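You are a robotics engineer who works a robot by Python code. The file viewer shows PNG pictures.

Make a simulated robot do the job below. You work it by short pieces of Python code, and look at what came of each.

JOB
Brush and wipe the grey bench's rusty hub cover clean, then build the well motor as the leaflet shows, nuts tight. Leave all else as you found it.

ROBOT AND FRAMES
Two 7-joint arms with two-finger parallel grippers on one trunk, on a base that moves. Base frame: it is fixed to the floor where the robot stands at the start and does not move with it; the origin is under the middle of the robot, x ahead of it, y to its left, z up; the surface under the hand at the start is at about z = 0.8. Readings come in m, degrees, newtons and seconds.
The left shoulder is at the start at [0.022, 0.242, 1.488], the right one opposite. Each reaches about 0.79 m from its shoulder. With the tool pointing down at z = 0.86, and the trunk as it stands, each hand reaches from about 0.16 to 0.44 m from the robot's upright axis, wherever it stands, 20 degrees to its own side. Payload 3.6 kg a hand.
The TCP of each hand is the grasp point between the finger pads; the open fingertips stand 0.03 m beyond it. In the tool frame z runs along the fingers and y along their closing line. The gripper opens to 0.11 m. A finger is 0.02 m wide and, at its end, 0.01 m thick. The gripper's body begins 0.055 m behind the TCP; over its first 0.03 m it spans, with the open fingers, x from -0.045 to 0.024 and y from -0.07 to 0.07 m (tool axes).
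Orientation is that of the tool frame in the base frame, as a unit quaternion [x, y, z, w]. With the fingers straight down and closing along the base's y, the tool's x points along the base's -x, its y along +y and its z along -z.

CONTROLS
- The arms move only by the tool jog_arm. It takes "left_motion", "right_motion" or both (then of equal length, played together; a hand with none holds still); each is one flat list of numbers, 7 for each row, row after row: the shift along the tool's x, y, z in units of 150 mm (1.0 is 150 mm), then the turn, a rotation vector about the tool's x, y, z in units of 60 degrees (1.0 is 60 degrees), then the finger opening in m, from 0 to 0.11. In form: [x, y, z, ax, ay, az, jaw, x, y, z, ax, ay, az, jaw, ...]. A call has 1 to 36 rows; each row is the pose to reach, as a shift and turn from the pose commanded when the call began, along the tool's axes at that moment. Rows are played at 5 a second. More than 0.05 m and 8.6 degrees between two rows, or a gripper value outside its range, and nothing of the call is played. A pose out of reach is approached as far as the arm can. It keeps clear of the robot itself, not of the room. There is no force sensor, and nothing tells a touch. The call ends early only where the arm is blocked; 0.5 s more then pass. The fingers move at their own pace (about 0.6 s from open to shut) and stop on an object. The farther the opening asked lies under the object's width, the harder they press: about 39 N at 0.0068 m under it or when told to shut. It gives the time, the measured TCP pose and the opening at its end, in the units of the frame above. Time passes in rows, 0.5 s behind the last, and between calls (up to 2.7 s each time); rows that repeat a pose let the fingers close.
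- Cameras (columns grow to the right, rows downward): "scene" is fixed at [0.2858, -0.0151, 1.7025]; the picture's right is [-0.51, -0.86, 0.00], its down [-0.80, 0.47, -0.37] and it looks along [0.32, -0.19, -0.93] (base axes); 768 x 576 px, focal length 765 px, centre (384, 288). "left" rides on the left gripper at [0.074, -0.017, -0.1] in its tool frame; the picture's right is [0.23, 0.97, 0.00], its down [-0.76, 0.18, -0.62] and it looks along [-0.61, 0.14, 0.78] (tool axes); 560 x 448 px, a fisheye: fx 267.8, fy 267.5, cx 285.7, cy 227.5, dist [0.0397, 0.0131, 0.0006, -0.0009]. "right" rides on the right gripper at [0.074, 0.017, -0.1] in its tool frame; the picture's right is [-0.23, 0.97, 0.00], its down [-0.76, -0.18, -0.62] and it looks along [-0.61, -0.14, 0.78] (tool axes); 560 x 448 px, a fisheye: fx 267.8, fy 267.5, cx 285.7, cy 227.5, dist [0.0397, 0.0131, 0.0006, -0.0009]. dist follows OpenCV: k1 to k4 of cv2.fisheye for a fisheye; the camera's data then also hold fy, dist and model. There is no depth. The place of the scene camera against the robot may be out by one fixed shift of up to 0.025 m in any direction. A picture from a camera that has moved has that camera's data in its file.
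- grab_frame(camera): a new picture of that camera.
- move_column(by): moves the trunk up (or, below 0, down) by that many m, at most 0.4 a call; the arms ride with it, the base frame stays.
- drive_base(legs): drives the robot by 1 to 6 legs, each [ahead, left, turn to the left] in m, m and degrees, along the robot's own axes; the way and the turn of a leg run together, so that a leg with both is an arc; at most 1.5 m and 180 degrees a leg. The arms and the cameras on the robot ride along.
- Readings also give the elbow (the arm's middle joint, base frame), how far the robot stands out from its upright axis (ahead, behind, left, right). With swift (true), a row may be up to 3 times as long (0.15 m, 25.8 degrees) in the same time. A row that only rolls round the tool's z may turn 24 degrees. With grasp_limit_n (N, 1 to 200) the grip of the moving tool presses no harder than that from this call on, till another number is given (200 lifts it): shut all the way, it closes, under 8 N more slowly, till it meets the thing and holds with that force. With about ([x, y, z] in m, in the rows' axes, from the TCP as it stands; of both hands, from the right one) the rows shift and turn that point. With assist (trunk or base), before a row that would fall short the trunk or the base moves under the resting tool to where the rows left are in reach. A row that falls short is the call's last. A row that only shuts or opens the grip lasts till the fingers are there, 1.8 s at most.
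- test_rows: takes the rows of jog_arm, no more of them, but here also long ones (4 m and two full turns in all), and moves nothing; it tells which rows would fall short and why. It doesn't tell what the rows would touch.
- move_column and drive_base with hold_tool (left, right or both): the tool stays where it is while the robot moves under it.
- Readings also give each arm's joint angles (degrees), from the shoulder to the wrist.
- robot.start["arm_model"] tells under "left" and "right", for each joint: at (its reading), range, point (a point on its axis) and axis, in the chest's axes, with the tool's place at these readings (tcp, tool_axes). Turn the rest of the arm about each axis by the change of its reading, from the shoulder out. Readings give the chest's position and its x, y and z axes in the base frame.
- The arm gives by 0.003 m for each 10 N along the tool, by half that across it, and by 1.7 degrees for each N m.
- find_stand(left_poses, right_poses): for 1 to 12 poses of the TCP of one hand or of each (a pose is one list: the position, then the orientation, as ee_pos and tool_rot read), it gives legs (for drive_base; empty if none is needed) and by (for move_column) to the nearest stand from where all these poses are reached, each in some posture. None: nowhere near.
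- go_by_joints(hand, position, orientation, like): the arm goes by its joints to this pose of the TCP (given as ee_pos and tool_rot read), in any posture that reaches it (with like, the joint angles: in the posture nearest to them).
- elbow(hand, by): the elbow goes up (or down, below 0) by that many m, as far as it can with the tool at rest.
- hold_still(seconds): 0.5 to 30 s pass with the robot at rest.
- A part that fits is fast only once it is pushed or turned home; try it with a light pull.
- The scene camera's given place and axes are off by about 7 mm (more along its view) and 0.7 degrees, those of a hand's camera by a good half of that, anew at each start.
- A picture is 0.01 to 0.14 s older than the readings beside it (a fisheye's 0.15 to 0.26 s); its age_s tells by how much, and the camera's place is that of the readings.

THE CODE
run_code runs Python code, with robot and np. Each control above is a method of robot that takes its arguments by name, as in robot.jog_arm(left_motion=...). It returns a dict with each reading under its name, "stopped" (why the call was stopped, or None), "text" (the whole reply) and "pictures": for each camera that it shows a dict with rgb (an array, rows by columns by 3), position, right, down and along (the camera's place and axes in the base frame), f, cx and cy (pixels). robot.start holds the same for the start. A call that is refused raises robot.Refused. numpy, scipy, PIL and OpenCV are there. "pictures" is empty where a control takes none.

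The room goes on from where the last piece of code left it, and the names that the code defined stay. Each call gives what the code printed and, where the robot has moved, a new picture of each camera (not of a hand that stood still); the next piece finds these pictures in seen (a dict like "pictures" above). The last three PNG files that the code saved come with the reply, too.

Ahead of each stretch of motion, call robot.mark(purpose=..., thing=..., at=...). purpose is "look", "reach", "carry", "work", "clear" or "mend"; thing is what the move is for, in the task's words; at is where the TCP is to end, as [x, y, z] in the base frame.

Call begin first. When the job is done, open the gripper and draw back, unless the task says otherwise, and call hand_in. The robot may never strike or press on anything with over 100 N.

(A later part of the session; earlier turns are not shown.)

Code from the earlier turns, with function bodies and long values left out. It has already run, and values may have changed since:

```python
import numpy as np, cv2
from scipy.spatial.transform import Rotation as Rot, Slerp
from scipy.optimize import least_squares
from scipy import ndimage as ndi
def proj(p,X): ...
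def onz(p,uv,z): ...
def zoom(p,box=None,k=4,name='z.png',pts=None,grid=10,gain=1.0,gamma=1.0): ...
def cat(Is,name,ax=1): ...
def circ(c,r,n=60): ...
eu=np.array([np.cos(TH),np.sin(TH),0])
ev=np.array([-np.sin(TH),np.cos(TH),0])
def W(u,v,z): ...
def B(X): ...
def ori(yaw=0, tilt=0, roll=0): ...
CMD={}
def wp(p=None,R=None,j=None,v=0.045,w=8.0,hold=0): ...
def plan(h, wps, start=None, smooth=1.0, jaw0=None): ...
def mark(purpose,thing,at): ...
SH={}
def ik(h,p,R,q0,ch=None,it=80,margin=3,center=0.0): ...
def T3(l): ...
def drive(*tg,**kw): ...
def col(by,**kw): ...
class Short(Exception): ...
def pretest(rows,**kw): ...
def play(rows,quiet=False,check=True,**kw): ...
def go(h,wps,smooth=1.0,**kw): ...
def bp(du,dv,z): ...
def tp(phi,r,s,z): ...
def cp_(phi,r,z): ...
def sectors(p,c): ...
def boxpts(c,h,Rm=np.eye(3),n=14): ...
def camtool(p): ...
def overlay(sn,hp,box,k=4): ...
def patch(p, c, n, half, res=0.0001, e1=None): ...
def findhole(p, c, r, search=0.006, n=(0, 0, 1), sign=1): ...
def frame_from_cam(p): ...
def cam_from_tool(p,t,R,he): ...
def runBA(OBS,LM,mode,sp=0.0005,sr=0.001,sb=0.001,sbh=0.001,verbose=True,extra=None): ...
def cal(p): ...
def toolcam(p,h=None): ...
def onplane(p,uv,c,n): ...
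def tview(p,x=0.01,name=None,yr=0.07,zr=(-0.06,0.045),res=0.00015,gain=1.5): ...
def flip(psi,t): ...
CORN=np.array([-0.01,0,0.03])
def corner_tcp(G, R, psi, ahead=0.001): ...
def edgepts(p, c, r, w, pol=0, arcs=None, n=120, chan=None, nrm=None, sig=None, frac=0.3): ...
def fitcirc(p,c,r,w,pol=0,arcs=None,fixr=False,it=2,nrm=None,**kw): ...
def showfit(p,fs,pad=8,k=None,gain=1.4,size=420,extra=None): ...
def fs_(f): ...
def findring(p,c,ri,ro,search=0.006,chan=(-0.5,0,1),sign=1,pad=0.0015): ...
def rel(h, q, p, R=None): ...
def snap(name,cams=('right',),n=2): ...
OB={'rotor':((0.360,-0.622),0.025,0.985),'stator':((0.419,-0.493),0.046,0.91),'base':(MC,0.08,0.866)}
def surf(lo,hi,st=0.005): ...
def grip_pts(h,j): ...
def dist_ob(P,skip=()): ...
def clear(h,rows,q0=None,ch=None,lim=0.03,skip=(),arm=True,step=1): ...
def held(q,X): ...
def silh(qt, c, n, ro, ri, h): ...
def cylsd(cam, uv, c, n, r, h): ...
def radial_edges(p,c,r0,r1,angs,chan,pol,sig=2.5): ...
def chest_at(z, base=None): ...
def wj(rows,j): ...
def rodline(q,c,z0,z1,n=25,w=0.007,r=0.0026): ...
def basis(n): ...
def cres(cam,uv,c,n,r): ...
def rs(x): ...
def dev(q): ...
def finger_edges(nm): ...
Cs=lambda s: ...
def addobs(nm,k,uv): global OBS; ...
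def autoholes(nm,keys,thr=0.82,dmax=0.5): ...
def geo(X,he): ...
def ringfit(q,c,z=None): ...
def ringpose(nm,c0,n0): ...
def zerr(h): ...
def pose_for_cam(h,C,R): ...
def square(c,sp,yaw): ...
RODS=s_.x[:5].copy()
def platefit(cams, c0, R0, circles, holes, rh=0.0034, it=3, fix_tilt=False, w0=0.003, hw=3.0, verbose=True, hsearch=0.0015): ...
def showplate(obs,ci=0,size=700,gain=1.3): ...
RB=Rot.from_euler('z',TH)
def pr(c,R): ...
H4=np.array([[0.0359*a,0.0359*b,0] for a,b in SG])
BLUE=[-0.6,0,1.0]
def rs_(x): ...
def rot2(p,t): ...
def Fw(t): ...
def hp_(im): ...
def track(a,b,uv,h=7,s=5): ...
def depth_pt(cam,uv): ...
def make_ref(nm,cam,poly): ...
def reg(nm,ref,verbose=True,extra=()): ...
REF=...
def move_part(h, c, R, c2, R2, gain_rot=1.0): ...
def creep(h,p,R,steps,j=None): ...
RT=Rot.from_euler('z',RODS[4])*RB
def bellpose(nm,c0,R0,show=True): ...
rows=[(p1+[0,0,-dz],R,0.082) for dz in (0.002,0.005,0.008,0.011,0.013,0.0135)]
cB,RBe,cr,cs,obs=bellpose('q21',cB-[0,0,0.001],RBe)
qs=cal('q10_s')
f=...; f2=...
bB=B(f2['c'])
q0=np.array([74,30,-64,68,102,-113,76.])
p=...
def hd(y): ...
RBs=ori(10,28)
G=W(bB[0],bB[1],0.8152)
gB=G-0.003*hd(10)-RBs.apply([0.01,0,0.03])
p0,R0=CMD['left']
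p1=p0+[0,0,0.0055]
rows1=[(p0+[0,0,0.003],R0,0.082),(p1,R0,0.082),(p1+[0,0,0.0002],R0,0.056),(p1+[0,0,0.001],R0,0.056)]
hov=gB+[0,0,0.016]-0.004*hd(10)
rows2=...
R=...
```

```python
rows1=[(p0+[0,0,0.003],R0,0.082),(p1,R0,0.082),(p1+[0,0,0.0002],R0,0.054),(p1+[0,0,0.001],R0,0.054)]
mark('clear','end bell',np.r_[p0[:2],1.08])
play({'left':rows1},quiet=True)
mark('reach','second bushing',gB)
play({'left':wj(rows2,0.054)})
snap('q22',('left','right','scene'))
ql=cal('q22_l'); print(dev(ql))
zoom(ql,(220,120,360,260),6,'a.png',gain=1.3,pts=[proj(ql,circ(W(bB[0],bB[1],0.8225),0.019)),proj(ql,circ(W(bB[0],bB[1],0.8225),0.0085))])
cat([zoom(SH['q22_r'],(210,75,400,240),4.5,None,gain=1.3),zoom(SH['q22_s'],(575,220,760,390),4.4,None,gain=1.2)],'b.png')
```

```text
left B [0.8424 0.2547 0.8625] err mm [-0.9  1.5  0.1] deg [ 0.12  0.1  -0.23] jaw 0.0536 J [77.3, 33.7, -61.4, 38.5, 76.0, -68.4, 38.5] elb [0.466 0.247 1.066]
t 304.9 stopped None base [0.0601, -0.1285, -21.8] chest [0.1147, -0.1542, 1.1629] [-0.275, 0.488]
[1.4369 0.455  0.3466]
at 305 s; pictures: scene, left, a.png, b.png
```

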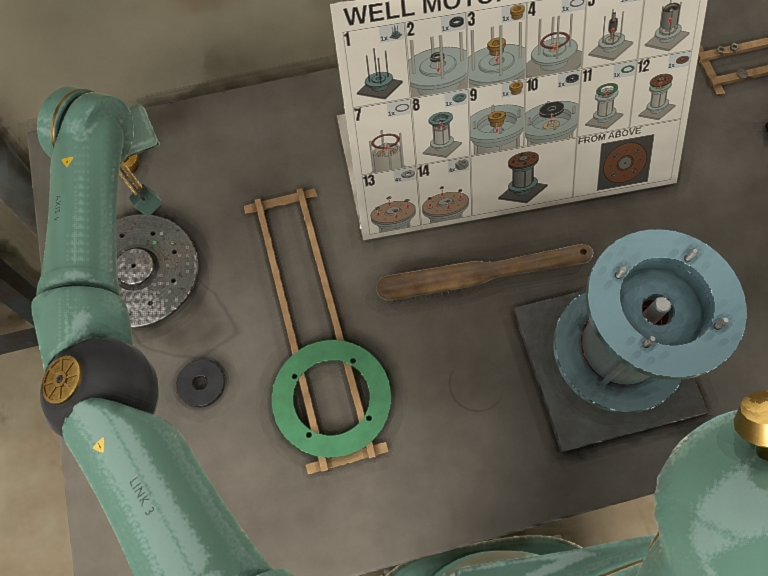

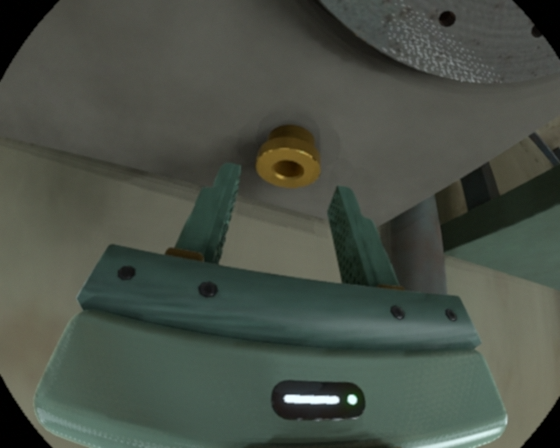

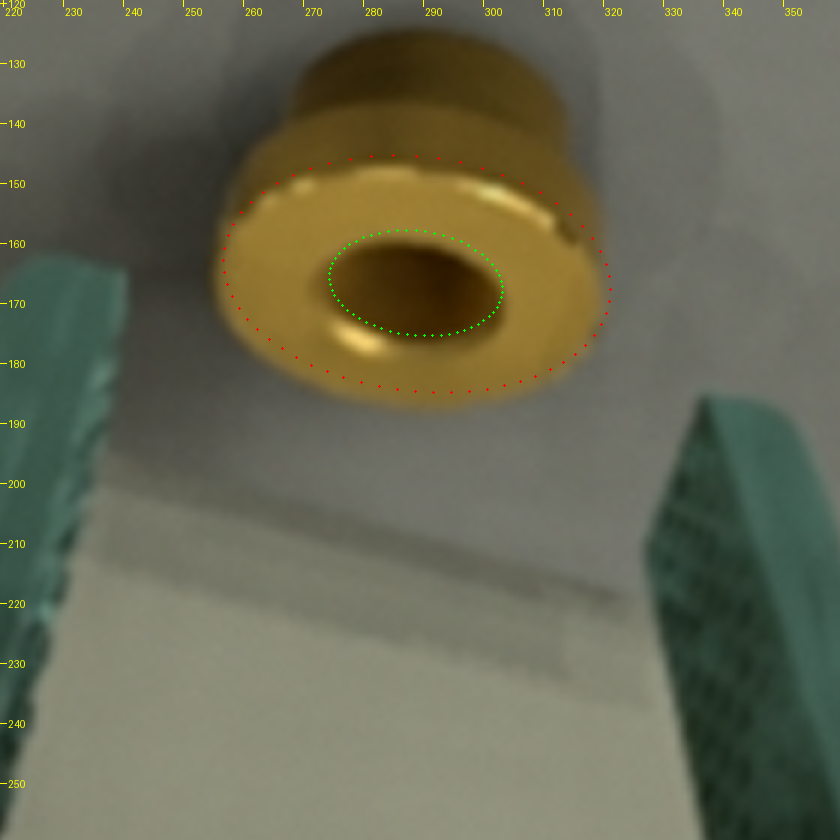

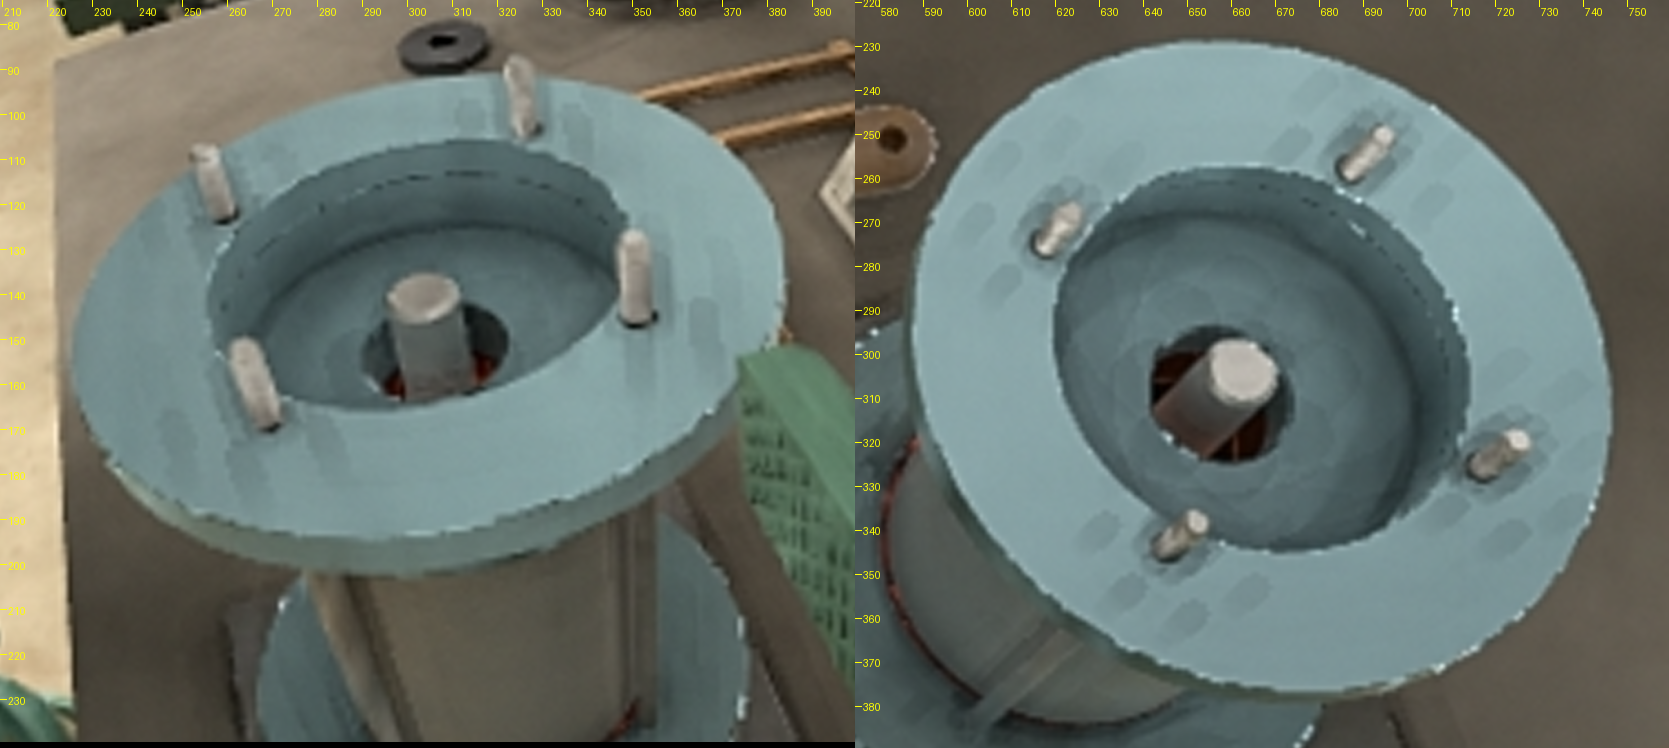

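```python
def polysd(poly,uv):
    a=poly; b=np.roll(poly,-1,0); d=b-a; L=(d**2).sum(1)+1e-12
    t=np.clip(((uv[:,None]-a)*d).sum(2)/L,0,1); D=np.linalg.norm(uv[:,None]-(a+t[...,None]*d),axis=2).min(1)
    cr_=d[:,0]*(uv[:,None,1]-a[:,1])-d[:,1]*(uv[:,None,0]-a[:,0]); ins=(cr_>=0).all(1)|(cr_<=0).all(1)
    return np.where(ins,-D,D)
from scipy.spatial import ConvexHull
def hulls(cam,c,R,solids,n=72):
    out=[]
    for prof in solids:
        uv=proj(cam,c+R.apply(np.concatenate([circ([0,0,z],r,n) for r,z in prof]))); out.append(uv[ConvexHull(uv).vertices])
    return out
def silh_pts(cam,c,R,solids,chan,w=3.0,step=2.0,thr=0.35,mask=None):
    H=hulls(cam,c,R,solids); im=cam['rgb'].astype(np.float32); im=chan(im) if callable(chan) else im@np.asarray(chan,np.float32); P=[];N=[]
    for k,h in enumerate(H):
        hh=np.r_[h,h[:1]]; s=np.r_[0,np.cumsum(np.linalg.norm(np.diff(hh,axis=0),axis=1))]; ss=np.arange(0,s[-1],step)
        f=lambda t: np.stack([np.interp(t%s[-1],s,hh[:,0]),np.interp(t%s[-1],s,hh[:,1])],1); p=f(ss); t=f(ss+1)-f(ss-1); t/=np.linalg.norm(t,axis=1)[:,None]; nn=np.stack([t[:,1],-t[:,0]],1)
        nn*=np.sign(((p-h.mean(0))*nn).sum(1))[:,None]; ok=np.ones(len(p),bool)
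        for k2,h2 in enumerate(H):
            if k2!=k: ok&=polysd(h2,p)>1.5
        if mask is not None: ok&=mask(p)
        P.append(p[ok]);N.append(nn[ok])
    P=np.concatenate(P);N=np.concatenate(N); rr=np.arange(-w-2,w+2.01,0.125); U=(P[:,None]+rr[None,:,None]*N[:,None]).astype(np.float32)
    o=cv2.remap(im,U[...,0],U[...,1],cv2.INTER_CUBIC); g=-ndi.gaussian_filter1d(o,4,axis=1,order=1); g[:,np.abs(rr)>w]=-1e9; i=g.argmax(1); m=g.max(1); ok=(np.abs(rr[i])<w-0.1)&(m>thr*np.percentile(m,70))
    return (P+rr[i][:,None]*N)[ok]
def silhfit(cams,c,R,solids,chan,tilt=0.0,w=4.0,it=3,extra=None,prior=None,verbose=True):
    c=np.array(c,float)
    for k in range(it):
        E=[silh_pts(cam,c,R,solids,chan,w if k==0 else 2.0,mask=mk) for cam,mk in cams]; ex=extra(c,R) if extra else None
        def rs(x):
            c2=c+x[:3]; R2=R*Rot.from_rotvec([x[3],x[4],0]) if tilt else R
            out=[np.min([polysd(h,e) for h in hulls(cam,c2,R2,solids)],0) for (cam,mk),e in zip(cams,E)]
            if ex: out.append(ex(c2,R2))
            if prior: out.append(prior(c2,R2))
            return np.r_[np.concatenate(out),x[3:]/(tilt or 1e-3)*0.3]
        s=least_squares(rs,np.zeros(5),loss='cauchy',f_scale=0.4,x_scale=[1e-3]*3+[1e-2]*2,diff_step=None); c=c+s.x[:3]
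        if tilt: R=R*Rot.from_rotvec([s.x[3],s.x[4],0])
    if verbose: print('  silh n',[len(e) for e in E],'mad %.2f'%np.median(np.abs(s.fun[:-2])))
    return c,R,E
def showsilh(cam,c,R,solids,e,size=600,gain=1.4,more=()):
    H=hulls(cam,c,R,solids); uv=np.concatenate(H); lo=uv.min(0)-12; hi=uv.max(0)+12
    return zoom(cam,(*lo,*hi),size/max(hi-lo),None,pts=[e,uv]+list(more),grid=20,gain=gain)
BUSH=[[(0.0185,0),(0.019,-0.0005),(0.019,-0.0085)],[(0.015,-0.0085),(0.015,-0.0215),(0.014,-0.0225)]]
yel=lambda im: (im[...,0]*0.6+im[...,1]*0.4-im[...,2])/(im.mean(2)+25)*100
cb,Rb,E=silhfit([(ql,None)],W(bB[0]+0.002,bB[1],0.8225),RB,BUSH,yel); pr(cb,Rb)
cb2,_,E2=silhfit([(qs,None)],W(bB[0],bB[1],0.8225),RB,BUSH,yel,prior=lambda c,R: np.array([(c[2]-0.8235)/0.0001])); pr(cb2,Rb)
cat([showsilh(ql,cb,Rb,BUSH,E[0],more=[proj(ql,circ(cb,0.0085))]),showsilh(qs,cb2,Rb,BUSH,E2[0])],'a.png')
```

```text
silh n [97] mad 0.25
c [854.46 254.02 825.67] rot deg [0. 0. 0.]
  silh n [43] mad 0.36
c [856.71 254.13 823.5 ] rot deg [0. 0. 0.]
at 305 s; pictures: a.png
```

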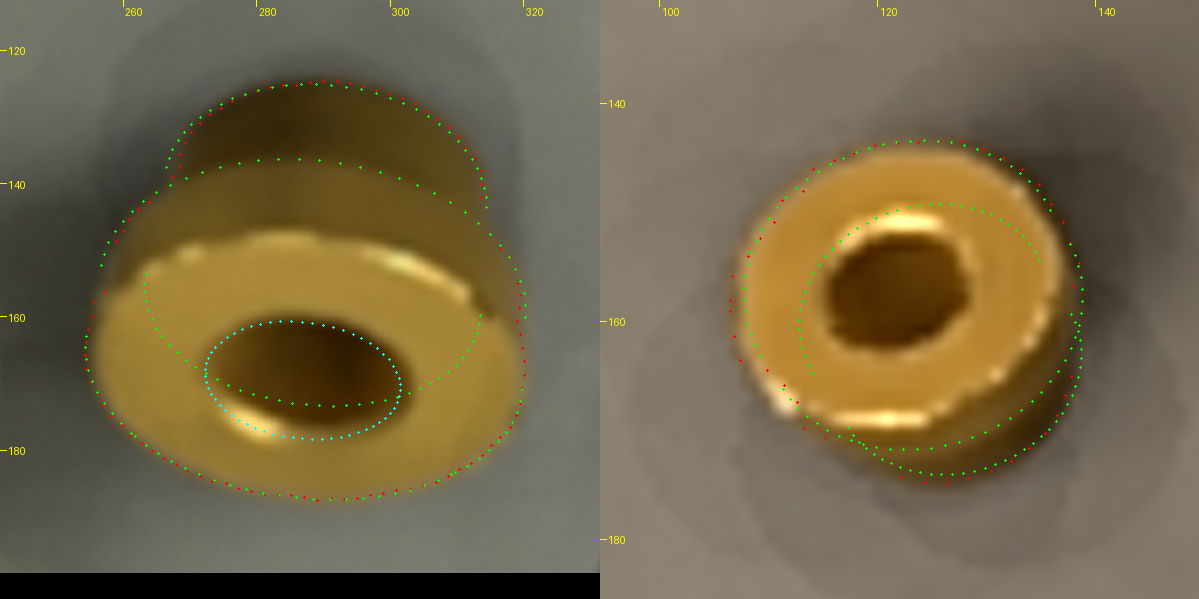

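```python
cb=onz(ql,proj(ql,cb-[0,0,0.008]),0.8235-0.008)+[0,0,0.008]; print(B(cb))
gB=cb-[0,0,0.0075]-0.003*hd(10)-RBs.apply([0.01,0,0.03]); pc=rel('left',ql,gB); print(B(pc))
play({'left':plan('left',[wp(pc+[0,0,0.003],j=0.05,v=0.012),wp(pc,v=0.004,hold=1),wp(j=0.0,hold=1)])})
snap('q23',('left',))
mark('carry','second bushing',W(0.436,-0.263,1.018))
go('left',[wp(pc+[0,0,0.02]-0.005*hd(10),v=0.012),wp(pc+[0,0,0.06]-0.04*hd(10),v=0.03)])
snap('q24',('left',))
ct0=RBs.inv().apply(cb-gB); Rt0=RBs.inv()*RB
for nm in ('q23_l','q24_l'):
    tc=toolcam(nm); ct,Rt,E=silhfit([(tc,lambda p:(p[:,0]>268)&(p[:,0]<304))],ct0,Rt0,BUSH,yel,prior=lambda c,R: np.array([c[1]/0.001,(np.linalg.norm(c-tc['position'])-np.linalg.norm(ct0-tc['position']))/0.0005])); print(ct*1000,ct0*1000)
cat([zoom(toolcam(nm),(235,130,340,235),7,None,gain=1.4,pts=[np.concatenate(hulls(tc,ct0,Rt0,BUSH)),proj(tc,ct0+Rt0.apply(circ([0,0,0],0.0085)))]) for nm in ('q23_l','q24_l')],'a.png')
```

```text
[0.8571 0.2548 0.8235]
[0.8475 0.253  0.8468]
left B [0.8484 0.2531 0.8462] err mm [ 0.9  0.1 -0.6] deg [0.2  0.23 0.27] jaw 0.0367 J [77.6, 30.0, -61.1, 30.9, 75.3, -64.8, 34.3] elb [0.475 0.226 1.065]
t 306.5 stopped None base [0.0601, -0.1285, -21.8] chest [0.1148, -0.1541, 1.1628] [-0.275, 0.488]
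left B [0.8095 0.2473 0.9045] err mm [ 1.4  1.3 -2.3] deg [0.23 0.24 0.16] jaw 0.0367 J [77.0, 45.3, -63.6, 62.9, 79.3, -79.6, 55.2] elb [0.443 0.3   1.077]
t 308.0 stopped None base [0.0601, -0.1285, -21.8] chest [0.1147, -0.154, 1.1619] [-0.275, 0.488]
  silh n [37] mad 0.12
[ 5.9444  0.152  21.1798] [ 3.8301 -0.     24.7863]
  silh n [37] mad 0.11
[ 5.9004  0.1235 21.5009] [ 3.8301 -0.     24.7863]
at 308 s; pictures: scene, left, a.png
```

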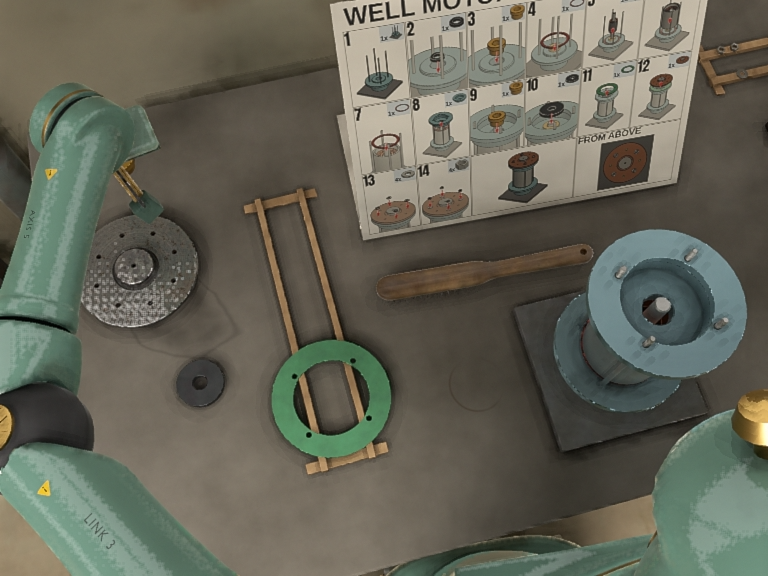

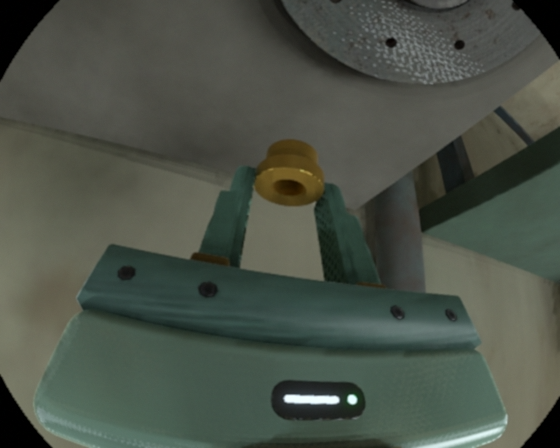

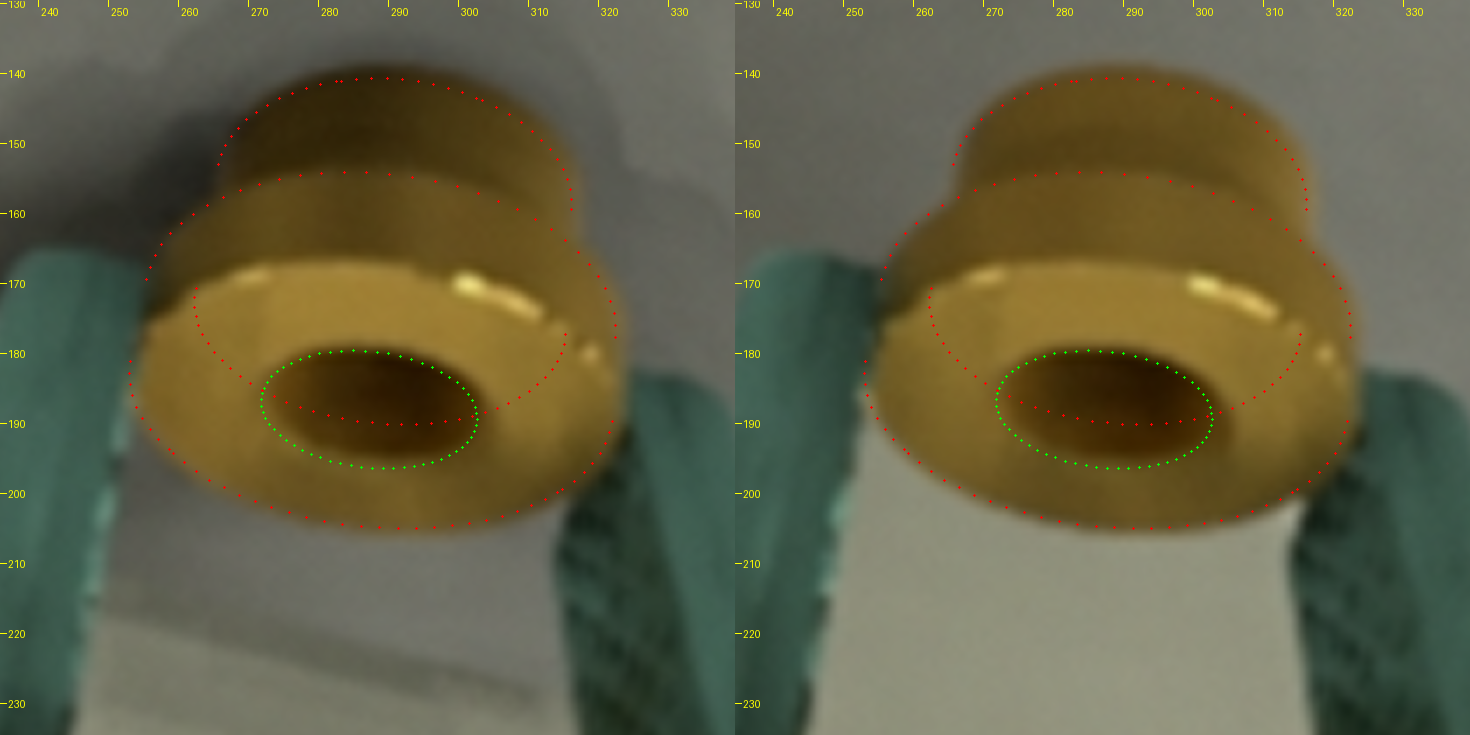

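```python
ctB=np.array([0.0046,0.0001,0.0235]); RtB=Rt0
RP=ori(-90,28); AX=W(0.4426,-0.2697,0)
def tcpB(z): return AX+[0,0,z]-RP.apply(ctB)
rows=plan('left',[wp(W(0.64,0.12,1.0),ori(-20,28)),wp(W(0.49,-0.10,1.10),ori(-70,28)),wp(tcpB(1.085)+0.02*ev,RP),wp(tcpB(1.065),v=0.02),wp(tcpB(1.039),v=0.018),wp(tcpB(1.035),v=0.004,hold=2)])
clear('left',wj(rows,0.037),lim=0.035); ok=pretest({'left':rows}); print(ok)
for p,R,j in rows:
    b=B(p+R.apply(ctB)); d=min(np.hypot(*(b[:2]-OB['rod%d'%i][0])) for i in range(4))
    if d<0.08: print(b.round(3),round(d,3))
```

```text
rows 21 ikerr 0.0001 q [  91.    5.  -70.  111.  111. -102.   50.] elbow [0.51 0.09 1.12] [(19.2, 'fing', 'rod1', 19), (19.6, 'fing', 'rod3', 19), (26.2, 'fing', 'rod0', 20), (26.4, 'fing', 'rod2', 20), (26.9, 'fing', 'shaft', 19)]
(True, 'every row is in reach')
[ 0.465 -0.184  1.081] 0.051
[ 0.451 -0.226  1.084] 0.028
[ 0.443 -0.256  1.079] 0.041
[ 0.443 -0.268  1.065] 0.049
[ 0.443 -0.27   1.048] 0.05
[ 0.443 -0.27   1.037] 0.05
[ 0.443 -0.27   1.035] 0.05
[ 0.443 -0.27   1.035] 0.05
at 308 s; pictures: scene
```

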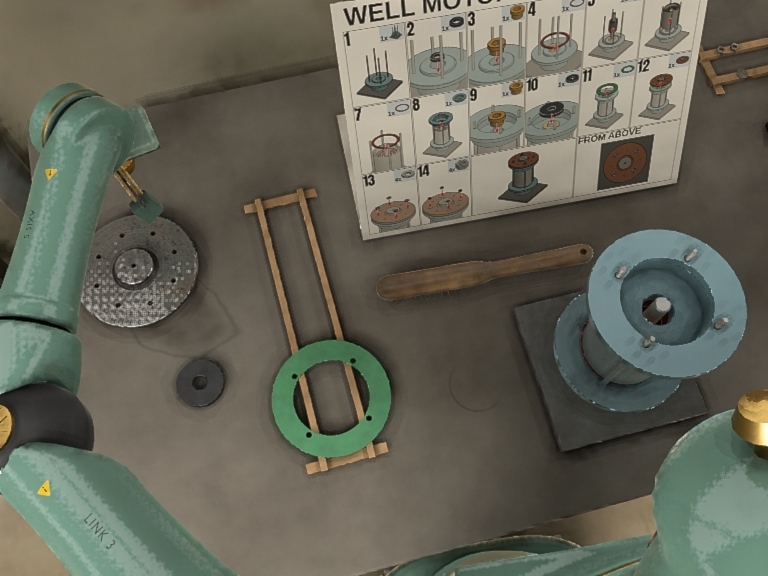

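```python
play({'left':rows})
snap('q25',('left','right','scene'))
ql=cal('q25_l'); cr=reg('q25_r',REF); print(dev(ql))
t,R=ql['tool']; cb=t+R.apply(ctB); pr(cb,R*RtB)
sh=W(0.4427,-0.2699,1.002)
zoom(ql,(190,60,390,260),4.5,'a.png',gain=1.5,pts=[proj(ql,circ(sh,0.007)),proj(ql,square(RODS[:3],RODS[3],RODS[4])),proj(ql,circ(AX+[0,0,1.013],0.0446))])
zoom(cr,(240,70,370,180),7,'b.png',gain=1.3,pts=[proj(cr,circ(sh,0.007)),np.concatenate(hulls(cr,cb,R*RtB,BUSH))])
```

```text
left B [ 0.4423 -0.2635  1.0555] err mm [-0.2 -0.8 -2.4] deg [-0.1   0.06  0.15] jaw 0.0367 J [91.2, 4.9, -70.0, 110.6, 110.9, -101.8, 50.4] elb [0.504 0.089 1.124]
t 312.4 stopped None base [0.0601, -0.1285, -21.8] chest [0.1139, -0.1551, 1.1625] [-0.275, 0.488]
reg q25_r n 132 near 1 shift [-0.14 -0.13  0.64] [-0.01  0.01 -0.02] mad 0.03 near res [-0.1  -0.07]
[ 0.6271 -1.5342 -0.7508]
c [ 443.22 -271.22 1034.25] rot deg [ -0.07   0.1  -99.75]
at 312 s; pictures: scene, left, a.png, b.png
```

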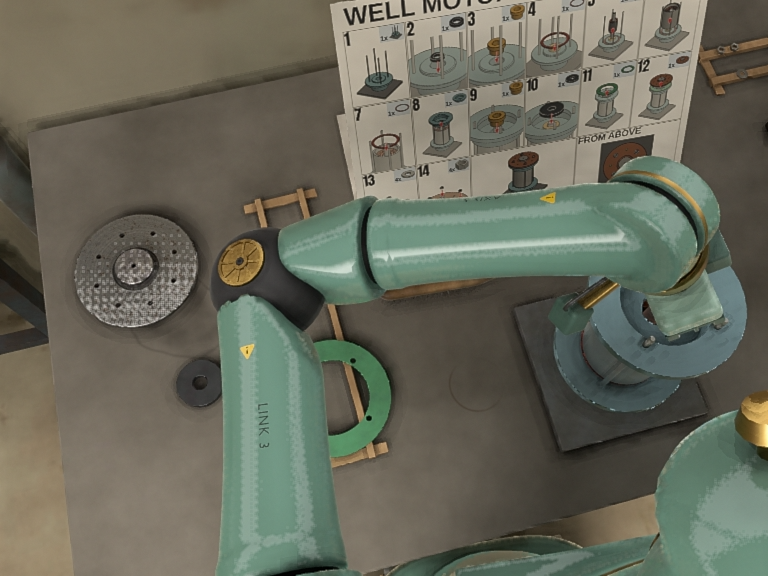

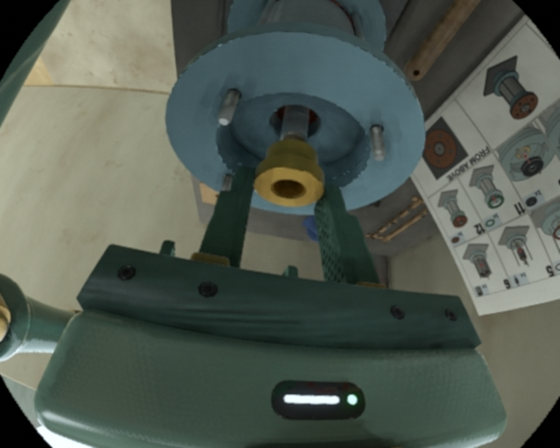

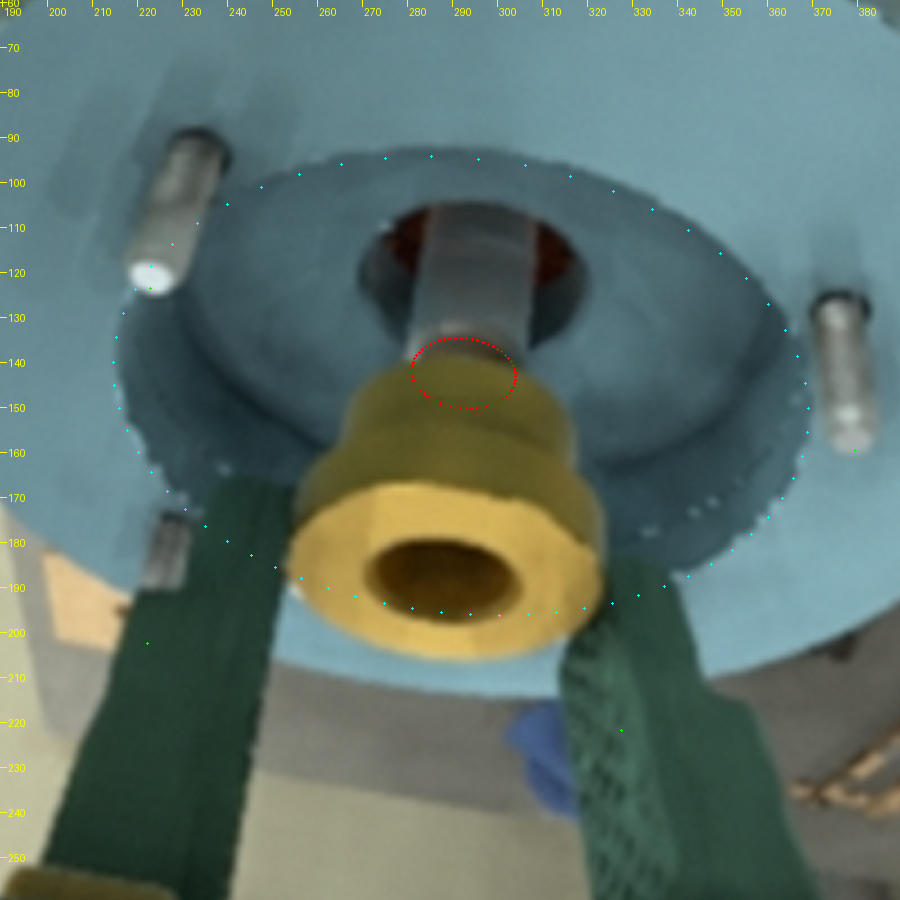

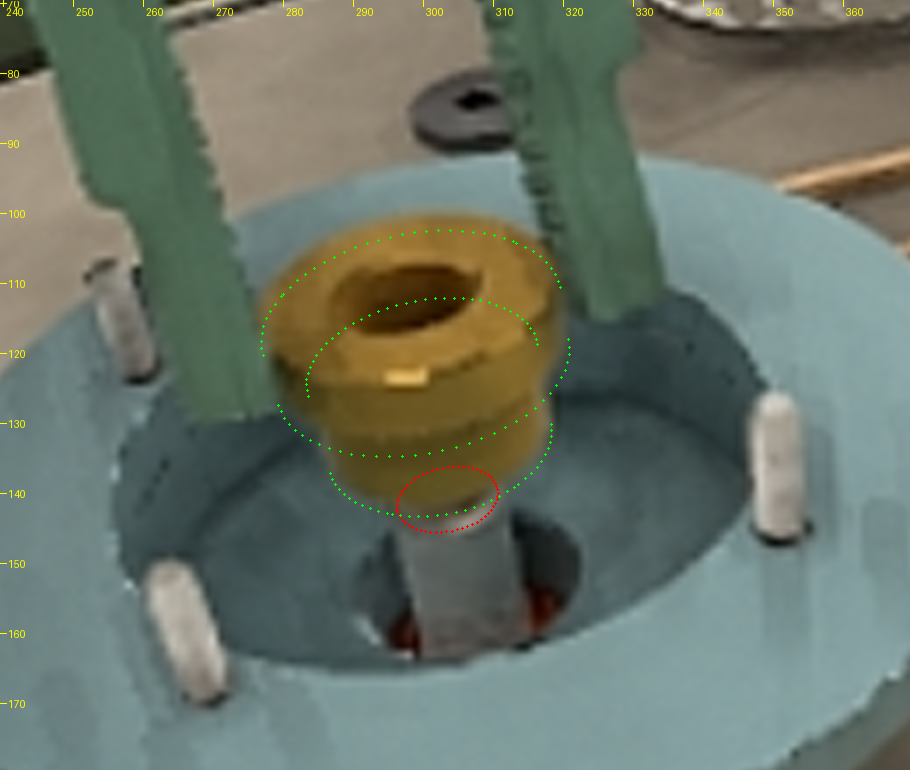

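```python
c22=reg('q22_r',REF); s22=cal('q22_s')
cams=[(c22,[(0.075,-1,None,[(150,215),(-125,-60)],0),(0.075,-1,BLUE,[(-15,10),(60,100)],0),(0.0446,1,None,[(-125,-55),(55,125),(150,200)],0)],[]),(s22,[(0.075,-1,BLUE,[(-140,20)],0),(0.075,-1,None,[(70,190)],0),(0.0446,1,None,None,0)],[])]
BELL,RBELL,obs=platefit(cams,W(0.4426,-0.2697,1.013),RT,None,H4); pr(BELL,RBELL)
fa=fitcirc(s22,W(0.443,-0.27,1.002),0.007,0.002,-1); fb=fitcirc(c22,W(0.443,-0.27,1.002),0.008,0.002,-1); print('shaft',T3([(s22,fa['cuv']),(c22,fb['cuv'])]))
for z in (0.985,0.987): print(fs_(fitcirc(s22,W(0.443,-0.27,z),0.0155,0.002,1)), fs_(fitcirc(c22,W(0.443,-0.27,z),0.0155,0.002,1,arcs=[(-60,30),(140,220)])))
def shiftcam(cam,d): return dict(cam,position=cam['position']+d)
cL,RL,obs=platefit([(ql,[(0.0446,1,None,[(55,125),(-25,25),(155,200)],0),(0.075,-1,BLUE,[(-50,30),(160,230)],0),(0.075,-1,None,[(50,130)],0)],[])],BELL,RT,None,H4,fix_tilt=True); pr(cL,RL)
cl=shiftcam(ql,BELL-cL)
cb,Rb,E=silhfit([(cl,lambda p:(p[:,0]>262)&(p[:,0]<310)),(cr,lambda p:(p[:,1]>126)|((p[:,0]>282)&(p[:,0]<312)))],cb+[0,0,0.001],RB,BUSH,yel); pr(cb,Rb)
cb2,Rb2,E=silhfit([(cl,lambda p:(p[:,0]>262)&(p[:,0]<310)),(cr,lambda p:(p[:,1]>126)|((p[:,0]>282)&(p[:,0]<312)))],cb,RB,BUSH,yel,tilt=0.03); pr(cb2,Rb2)
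ha=fitcirc(cl,cb,0.009,0.0015,1,chan=[1,1,0]); hb=fitcirc(cr,cb,0.009,0.002,1,chan=[1,1,0]); print('hole',T3([(cl,ha['cuv']),(cr,hb['cuv'])]))
cat([showplate(obs,0,600,1.6),showsilh(cl,cb,Rb,BUSH,E[0],500,more=[ha['uv']]),showsilh(cr,cb,Rb,BUSH,E[1],500,more=[hb['uv']])],'a.png')
```

```text
reg q22_r n 135 near 1 shift [-0.02 -0.02  0.24] [-0.01  0.   -0.01] mad 0.02 near res [-0.2  -0.25]
  cam 0 circle 0.0750 n 30 med 0.18 mad 0.47
  cam 0 circle 0.0750 n 21 med 0.08 mad 0.17
  cam 0 circle 0.0446 n 62 med 0.08 mad 0.22
  cam 1 circle 0.0750 n 53 med 0.02 mad 0.13
  cam 1 circle 0.0750 n 39 med 0.02 mad 0.18
  cam 1 circle 0.0446 n 113 med 0.01 mad 0.21
c [ 442.84 -269.83 1012.51] rot deg [-0.07  0.12  0.28]
shaft (array([ 0.4428, -0.2699,  1.0019]), [[0.1, 0.1], [0.1, -0.1]])
c [ 443.18 -271.11  985.  ] r 16.27 n 92/99 rms 0.36 c [ 443.11 -267.44  985.  ] r 16.63 n 56/58 rms 0.27
c [ 442.7  -270.22  987.  ] r 16.21 n 90/99 rms 0.35 c [ 442.91 -269.71  987.  ] r 16.43 n 56/58 rms 0.26
  cam 0 circle 0.0446 n 53 med -0.28 mad 0.45
  cam 0 circle 0.0750 n 43 med 0.01 mad 0.36
  cam 0 circle 0.0750 n 27 med 0.28 mad 0.73
c [ 443.21 -269.84 1011.26] rot deg [0.   0.   0.14]
  silh n [47, 39] mad 0.26
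c [ 442.97 -270.59 1036.37] rot deg [0. 0. 0.]
  silh n [50, 37] mad 0.24
c [ 442.67 -268.82 1036.41] rot deg [-3.45 -0.37  0.01]
hole (array([ 0.4431, -0.2703,  1.0366]), [[0.4, 0.2], [-0.3, 0.1]])
at 312 s; pictures: a.png
```

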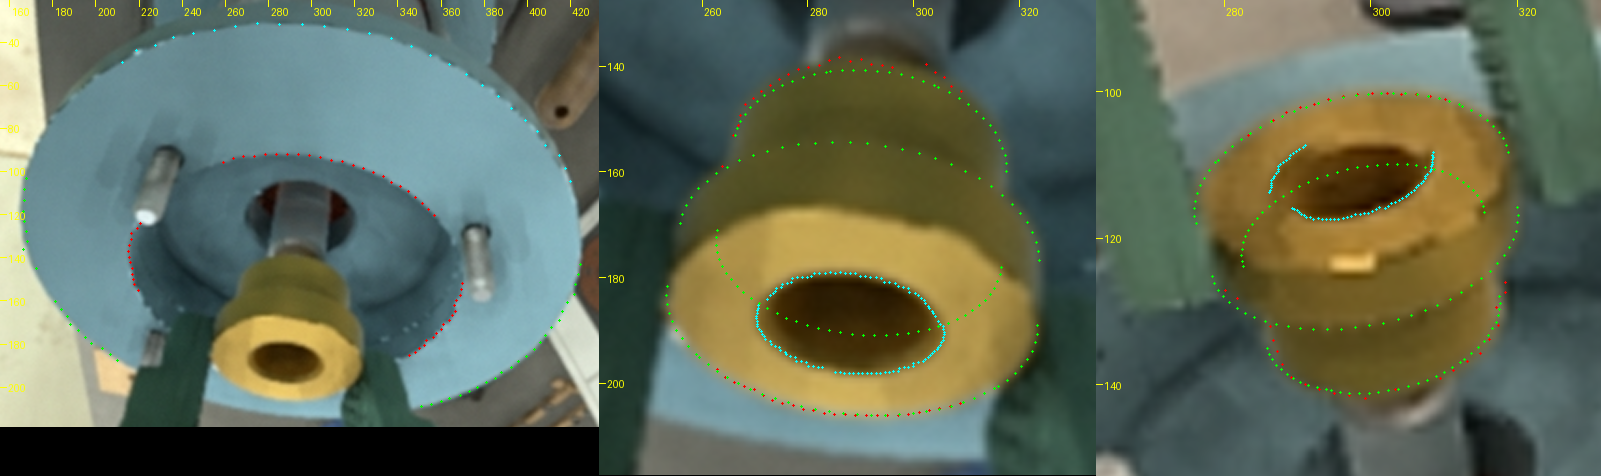

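```python
p,R=CMD['left']; p1=p+W(-0.0001,0.0005,0)
play({'left':[(p1+[0,0,-dz],R,0.0) for dz in (0.004,0.009,0.012,0.015,0.018,0.0195,0.02)]})
snap('q26',('left','right'))
cr=reg('q26_r',REF)
cb,Rb,E=silhfit([(cr,lambda p:((p[:,0]>285)&(p[:,0]<314)))],cb-[0,0,0.02],RB,BUSH,yel,prior=lambda c,R: np.array([(B(c)[1]+0.2699)/0.0001])); pr(cb,Rb)
cat([zoom(cr,(250,90,360,180),7,None,gain=1.3),zoom(SH['q26_l'],(220,110,360,230),5.2,None,gain=1.5)],'a.png')
```

```text
left B [ 0.4432 -0.2632  1.0372] err mm [ 0.8 -1.  -0.7] deg [0.14 0.19 0.21] jaw 0.0367 J [88.7, 5.4, -71.4, 111.2, 107.9, -100.8, 49.4] elb [0.505 0.089 1.108]
t 314.1 stopped None base [0.0601, -0.1285, -21.8] chest [0.1138, -0.1549, 1.1625] [-0.275, 0.488]
reg q26_r n 131 near 1 shift [-0.1  0.   0.4] [-0.    0.02 -0.01] mad 0.02 near res [-0.07 -0.2 ]
  silh n [31] mad 0.25
c [ 442.77 -275.28 1021.45] rot deg [0. 0. 0.]
at 314 s; pictures: scene, left, a.png
```

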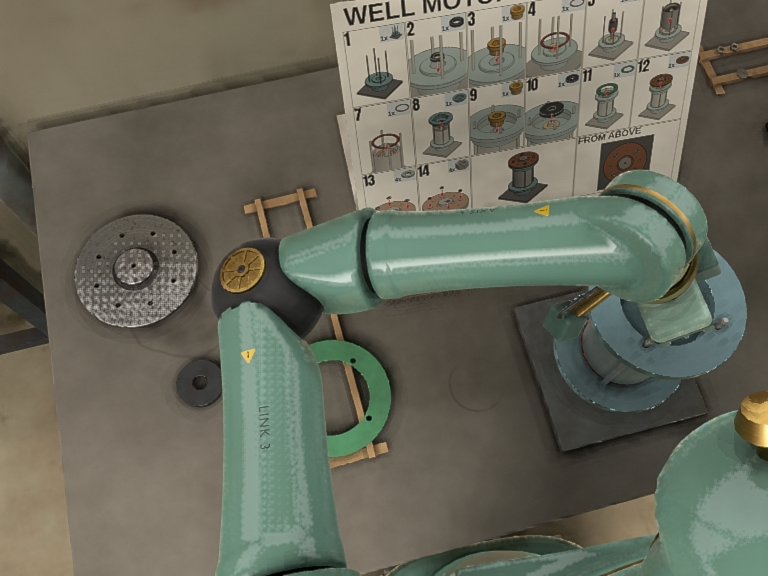

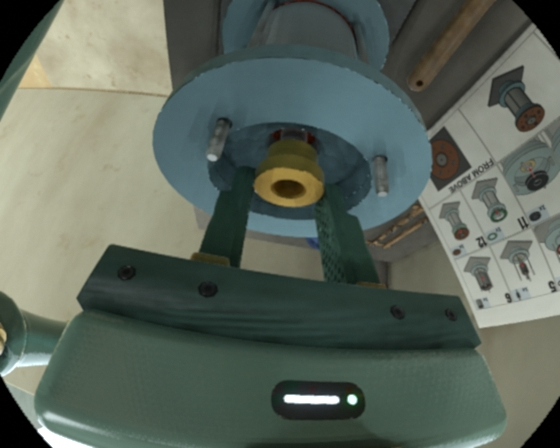

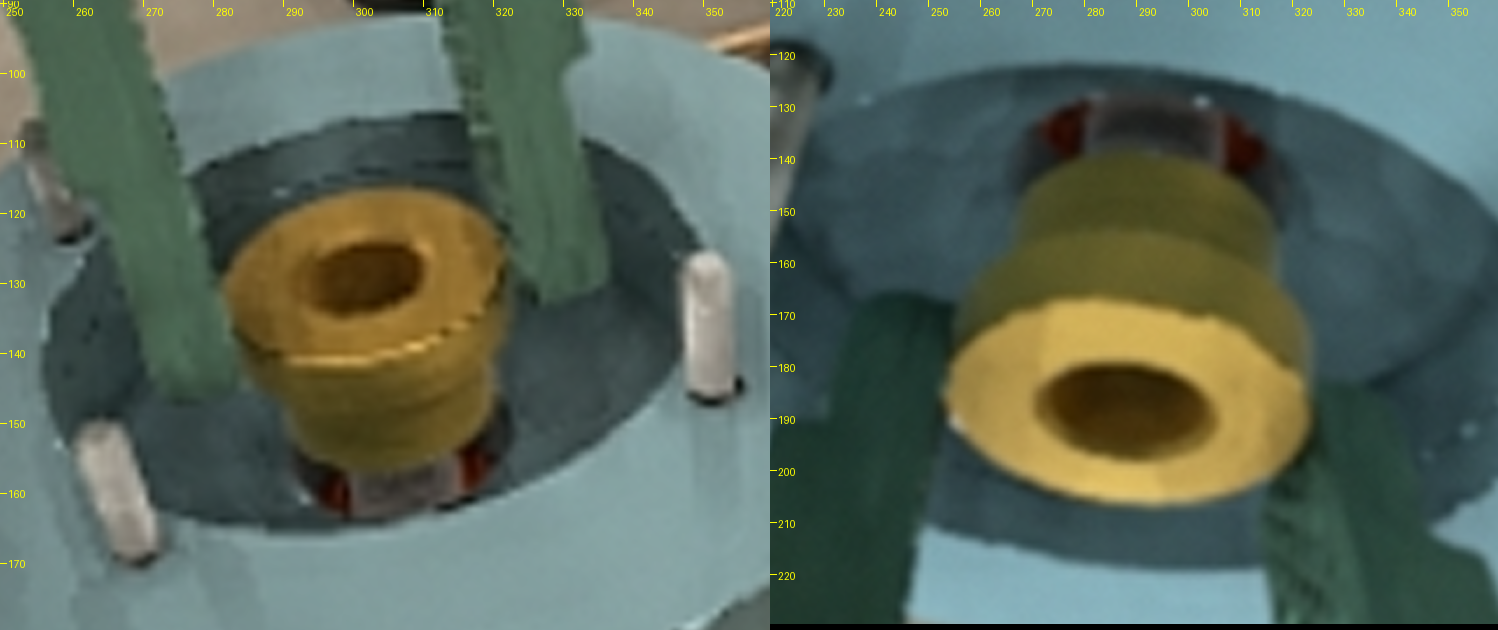

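```python
p,R=CMD['left']
mark('work','second bushing',p-[0,0,0.021])
play({'left':[(p+[0,0,-dz],R,0.0) for dz in (0.004,0.008,0.012,0.016,0.020,0.0225,0.023)]})
snap('q27',('left','right'))
cr=reg('q27_r',REF); ql=cal('q27_l'); print(dev(ql))
def bush_z(cr,z0):
    best=[]
    for z in np.arange(z0-0.004,z0+0.006,0.0002):
        c=W(0.4428,-0.2699,z); best.append(z)
    f=fitcirc(cr,W(0.4428,-0.2699,z0),0.0192,0.003,-1,chan=[0.6,0.4,-1.0],arcs=[(40,140)],fixr=True)
    P=onplane(cr,proj(cr,f['c']),W(0.4428,-0.2699,0),ev); return B(P)
print(bush_z(cr,0.996))
cat([zoom(cr,(250,90,360,180),7,None,gain=1.3,pts=[proj(cr,circ(W(0.4428,-0.2699,0.9955),0.019))]),zoom(SH['q27_l'],(220,110,360,230),5.2,None,gain=1.5)],'a.png')
```

```text
left B [ 0.4441 -0.2626  1.0176] err mm [ 1.7 -0.3  2.7] deg [-0.17 -0.03  0.17] jaw 0.0367 J [85.9, 5.9, -72.8, 111.8, 104.3, -99.5, 48.2] elb [0.504 0.094 1.093]
t 315.6 stopped None base [0.0601, -0.1285, -21.8] chest [0.1134, -0.1546, 1.1627] [-0.275, 0.488]
reg q27_r n 131 near 1 shift [-0.29  0.03  0.45] [-0.01 -0.01  0.01] mad 0.03 near res [0.2  0.45]
[ 1.0086 -0.117   2.5892]
[ 0.4435 -0.2699  0.9961]
at 316 s; pictures: scene, left, a.png
```

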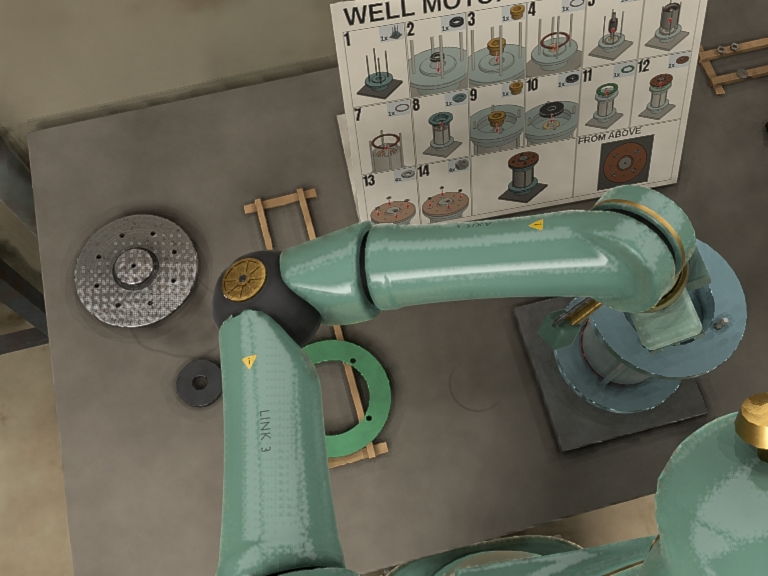

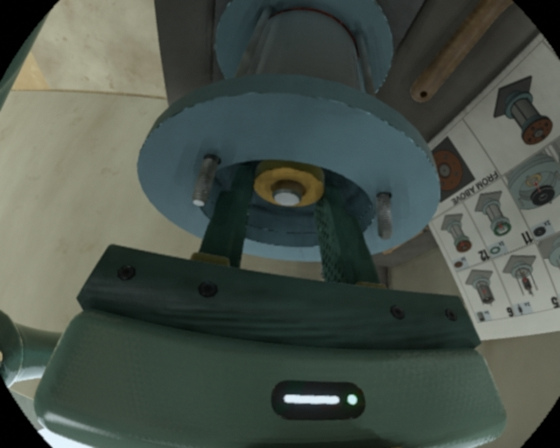

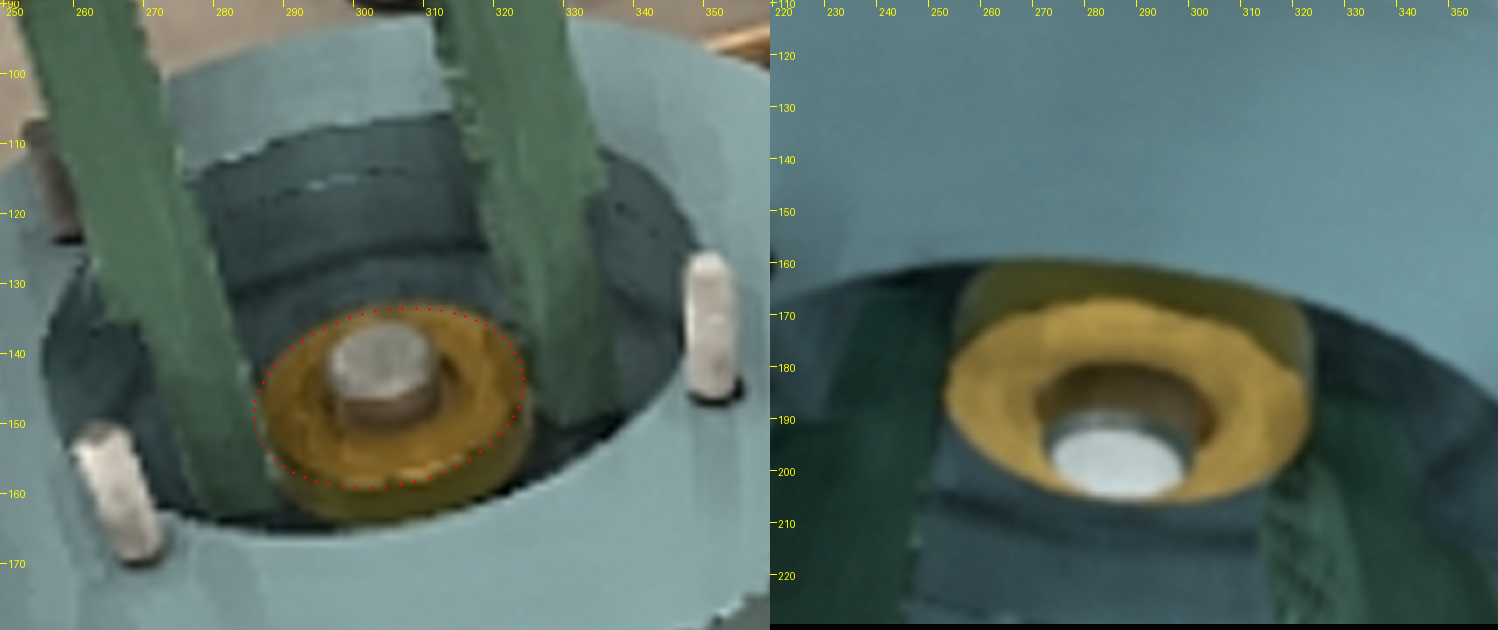

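```python
p,R=CMD['left']; p1=p+W(-0.0007,0,0.004)
rows=[(p+[0,0,0.003],R,0.0),(p1,R,0.0),(p1,R,0.044)]
play({'left':rows},quiet=True); snap('q28',('right',)); print(bush_z(reg('q28_r',REF),0.996))
rows=[(p1+[0,0,0.006],R,0.044),(p1+[0,0,0.012],R,0.044),(p1+[0,0,0.0125],R,0.044),(p1+[0,0,0.0125],R,0.0205)]+[(p1+[0,0,dz],R,0.0205) for dz in (0.009,0.006,0.004,0.003)]
play({'left':rows})
snap('q29',('left','right')); cr=reg('q29_r',REF); print(bush_z(cr,0.996))
cat([zoom(cal(k),(250,90,360,180),7,None,gain=1.3) for k in ('q28_r','q29_r')],'a.png')
```

```text
reg q28_r n 131 near 1 shift [-0.06 -0.12  0.11] [ 0.01 -0.02  0.02] mad 0.03 near res [0.07 0.52]
[ 0.4431 -0.2699  0.9958]
left B [ 0.4436 -0.2622  1.0265] err mm [1.9 0.  4.6] deg [-0.41 -0.13  0.27] jaw 0.0205 J [87.4, 5.9, -72.5, 112.0, 105.5, -99.4, 48.8] elb [0.506 0.094 1.098]
t 318.6 stopped None base [0.0601, -0.1285, -21.8] chest [0.1135, -0.1546, 1.1627] [-0.275, 0.488]
reg q29_r n 132 near 1 shift [-0.33 -0.1   0.48] [-0.01 -0.01  0.01] mad 0.03 near res [-0.36 -1.31]
[ 0.4429 -0.2699  0.996 ]
at 319 s; pictures: scene, left, a.png
```

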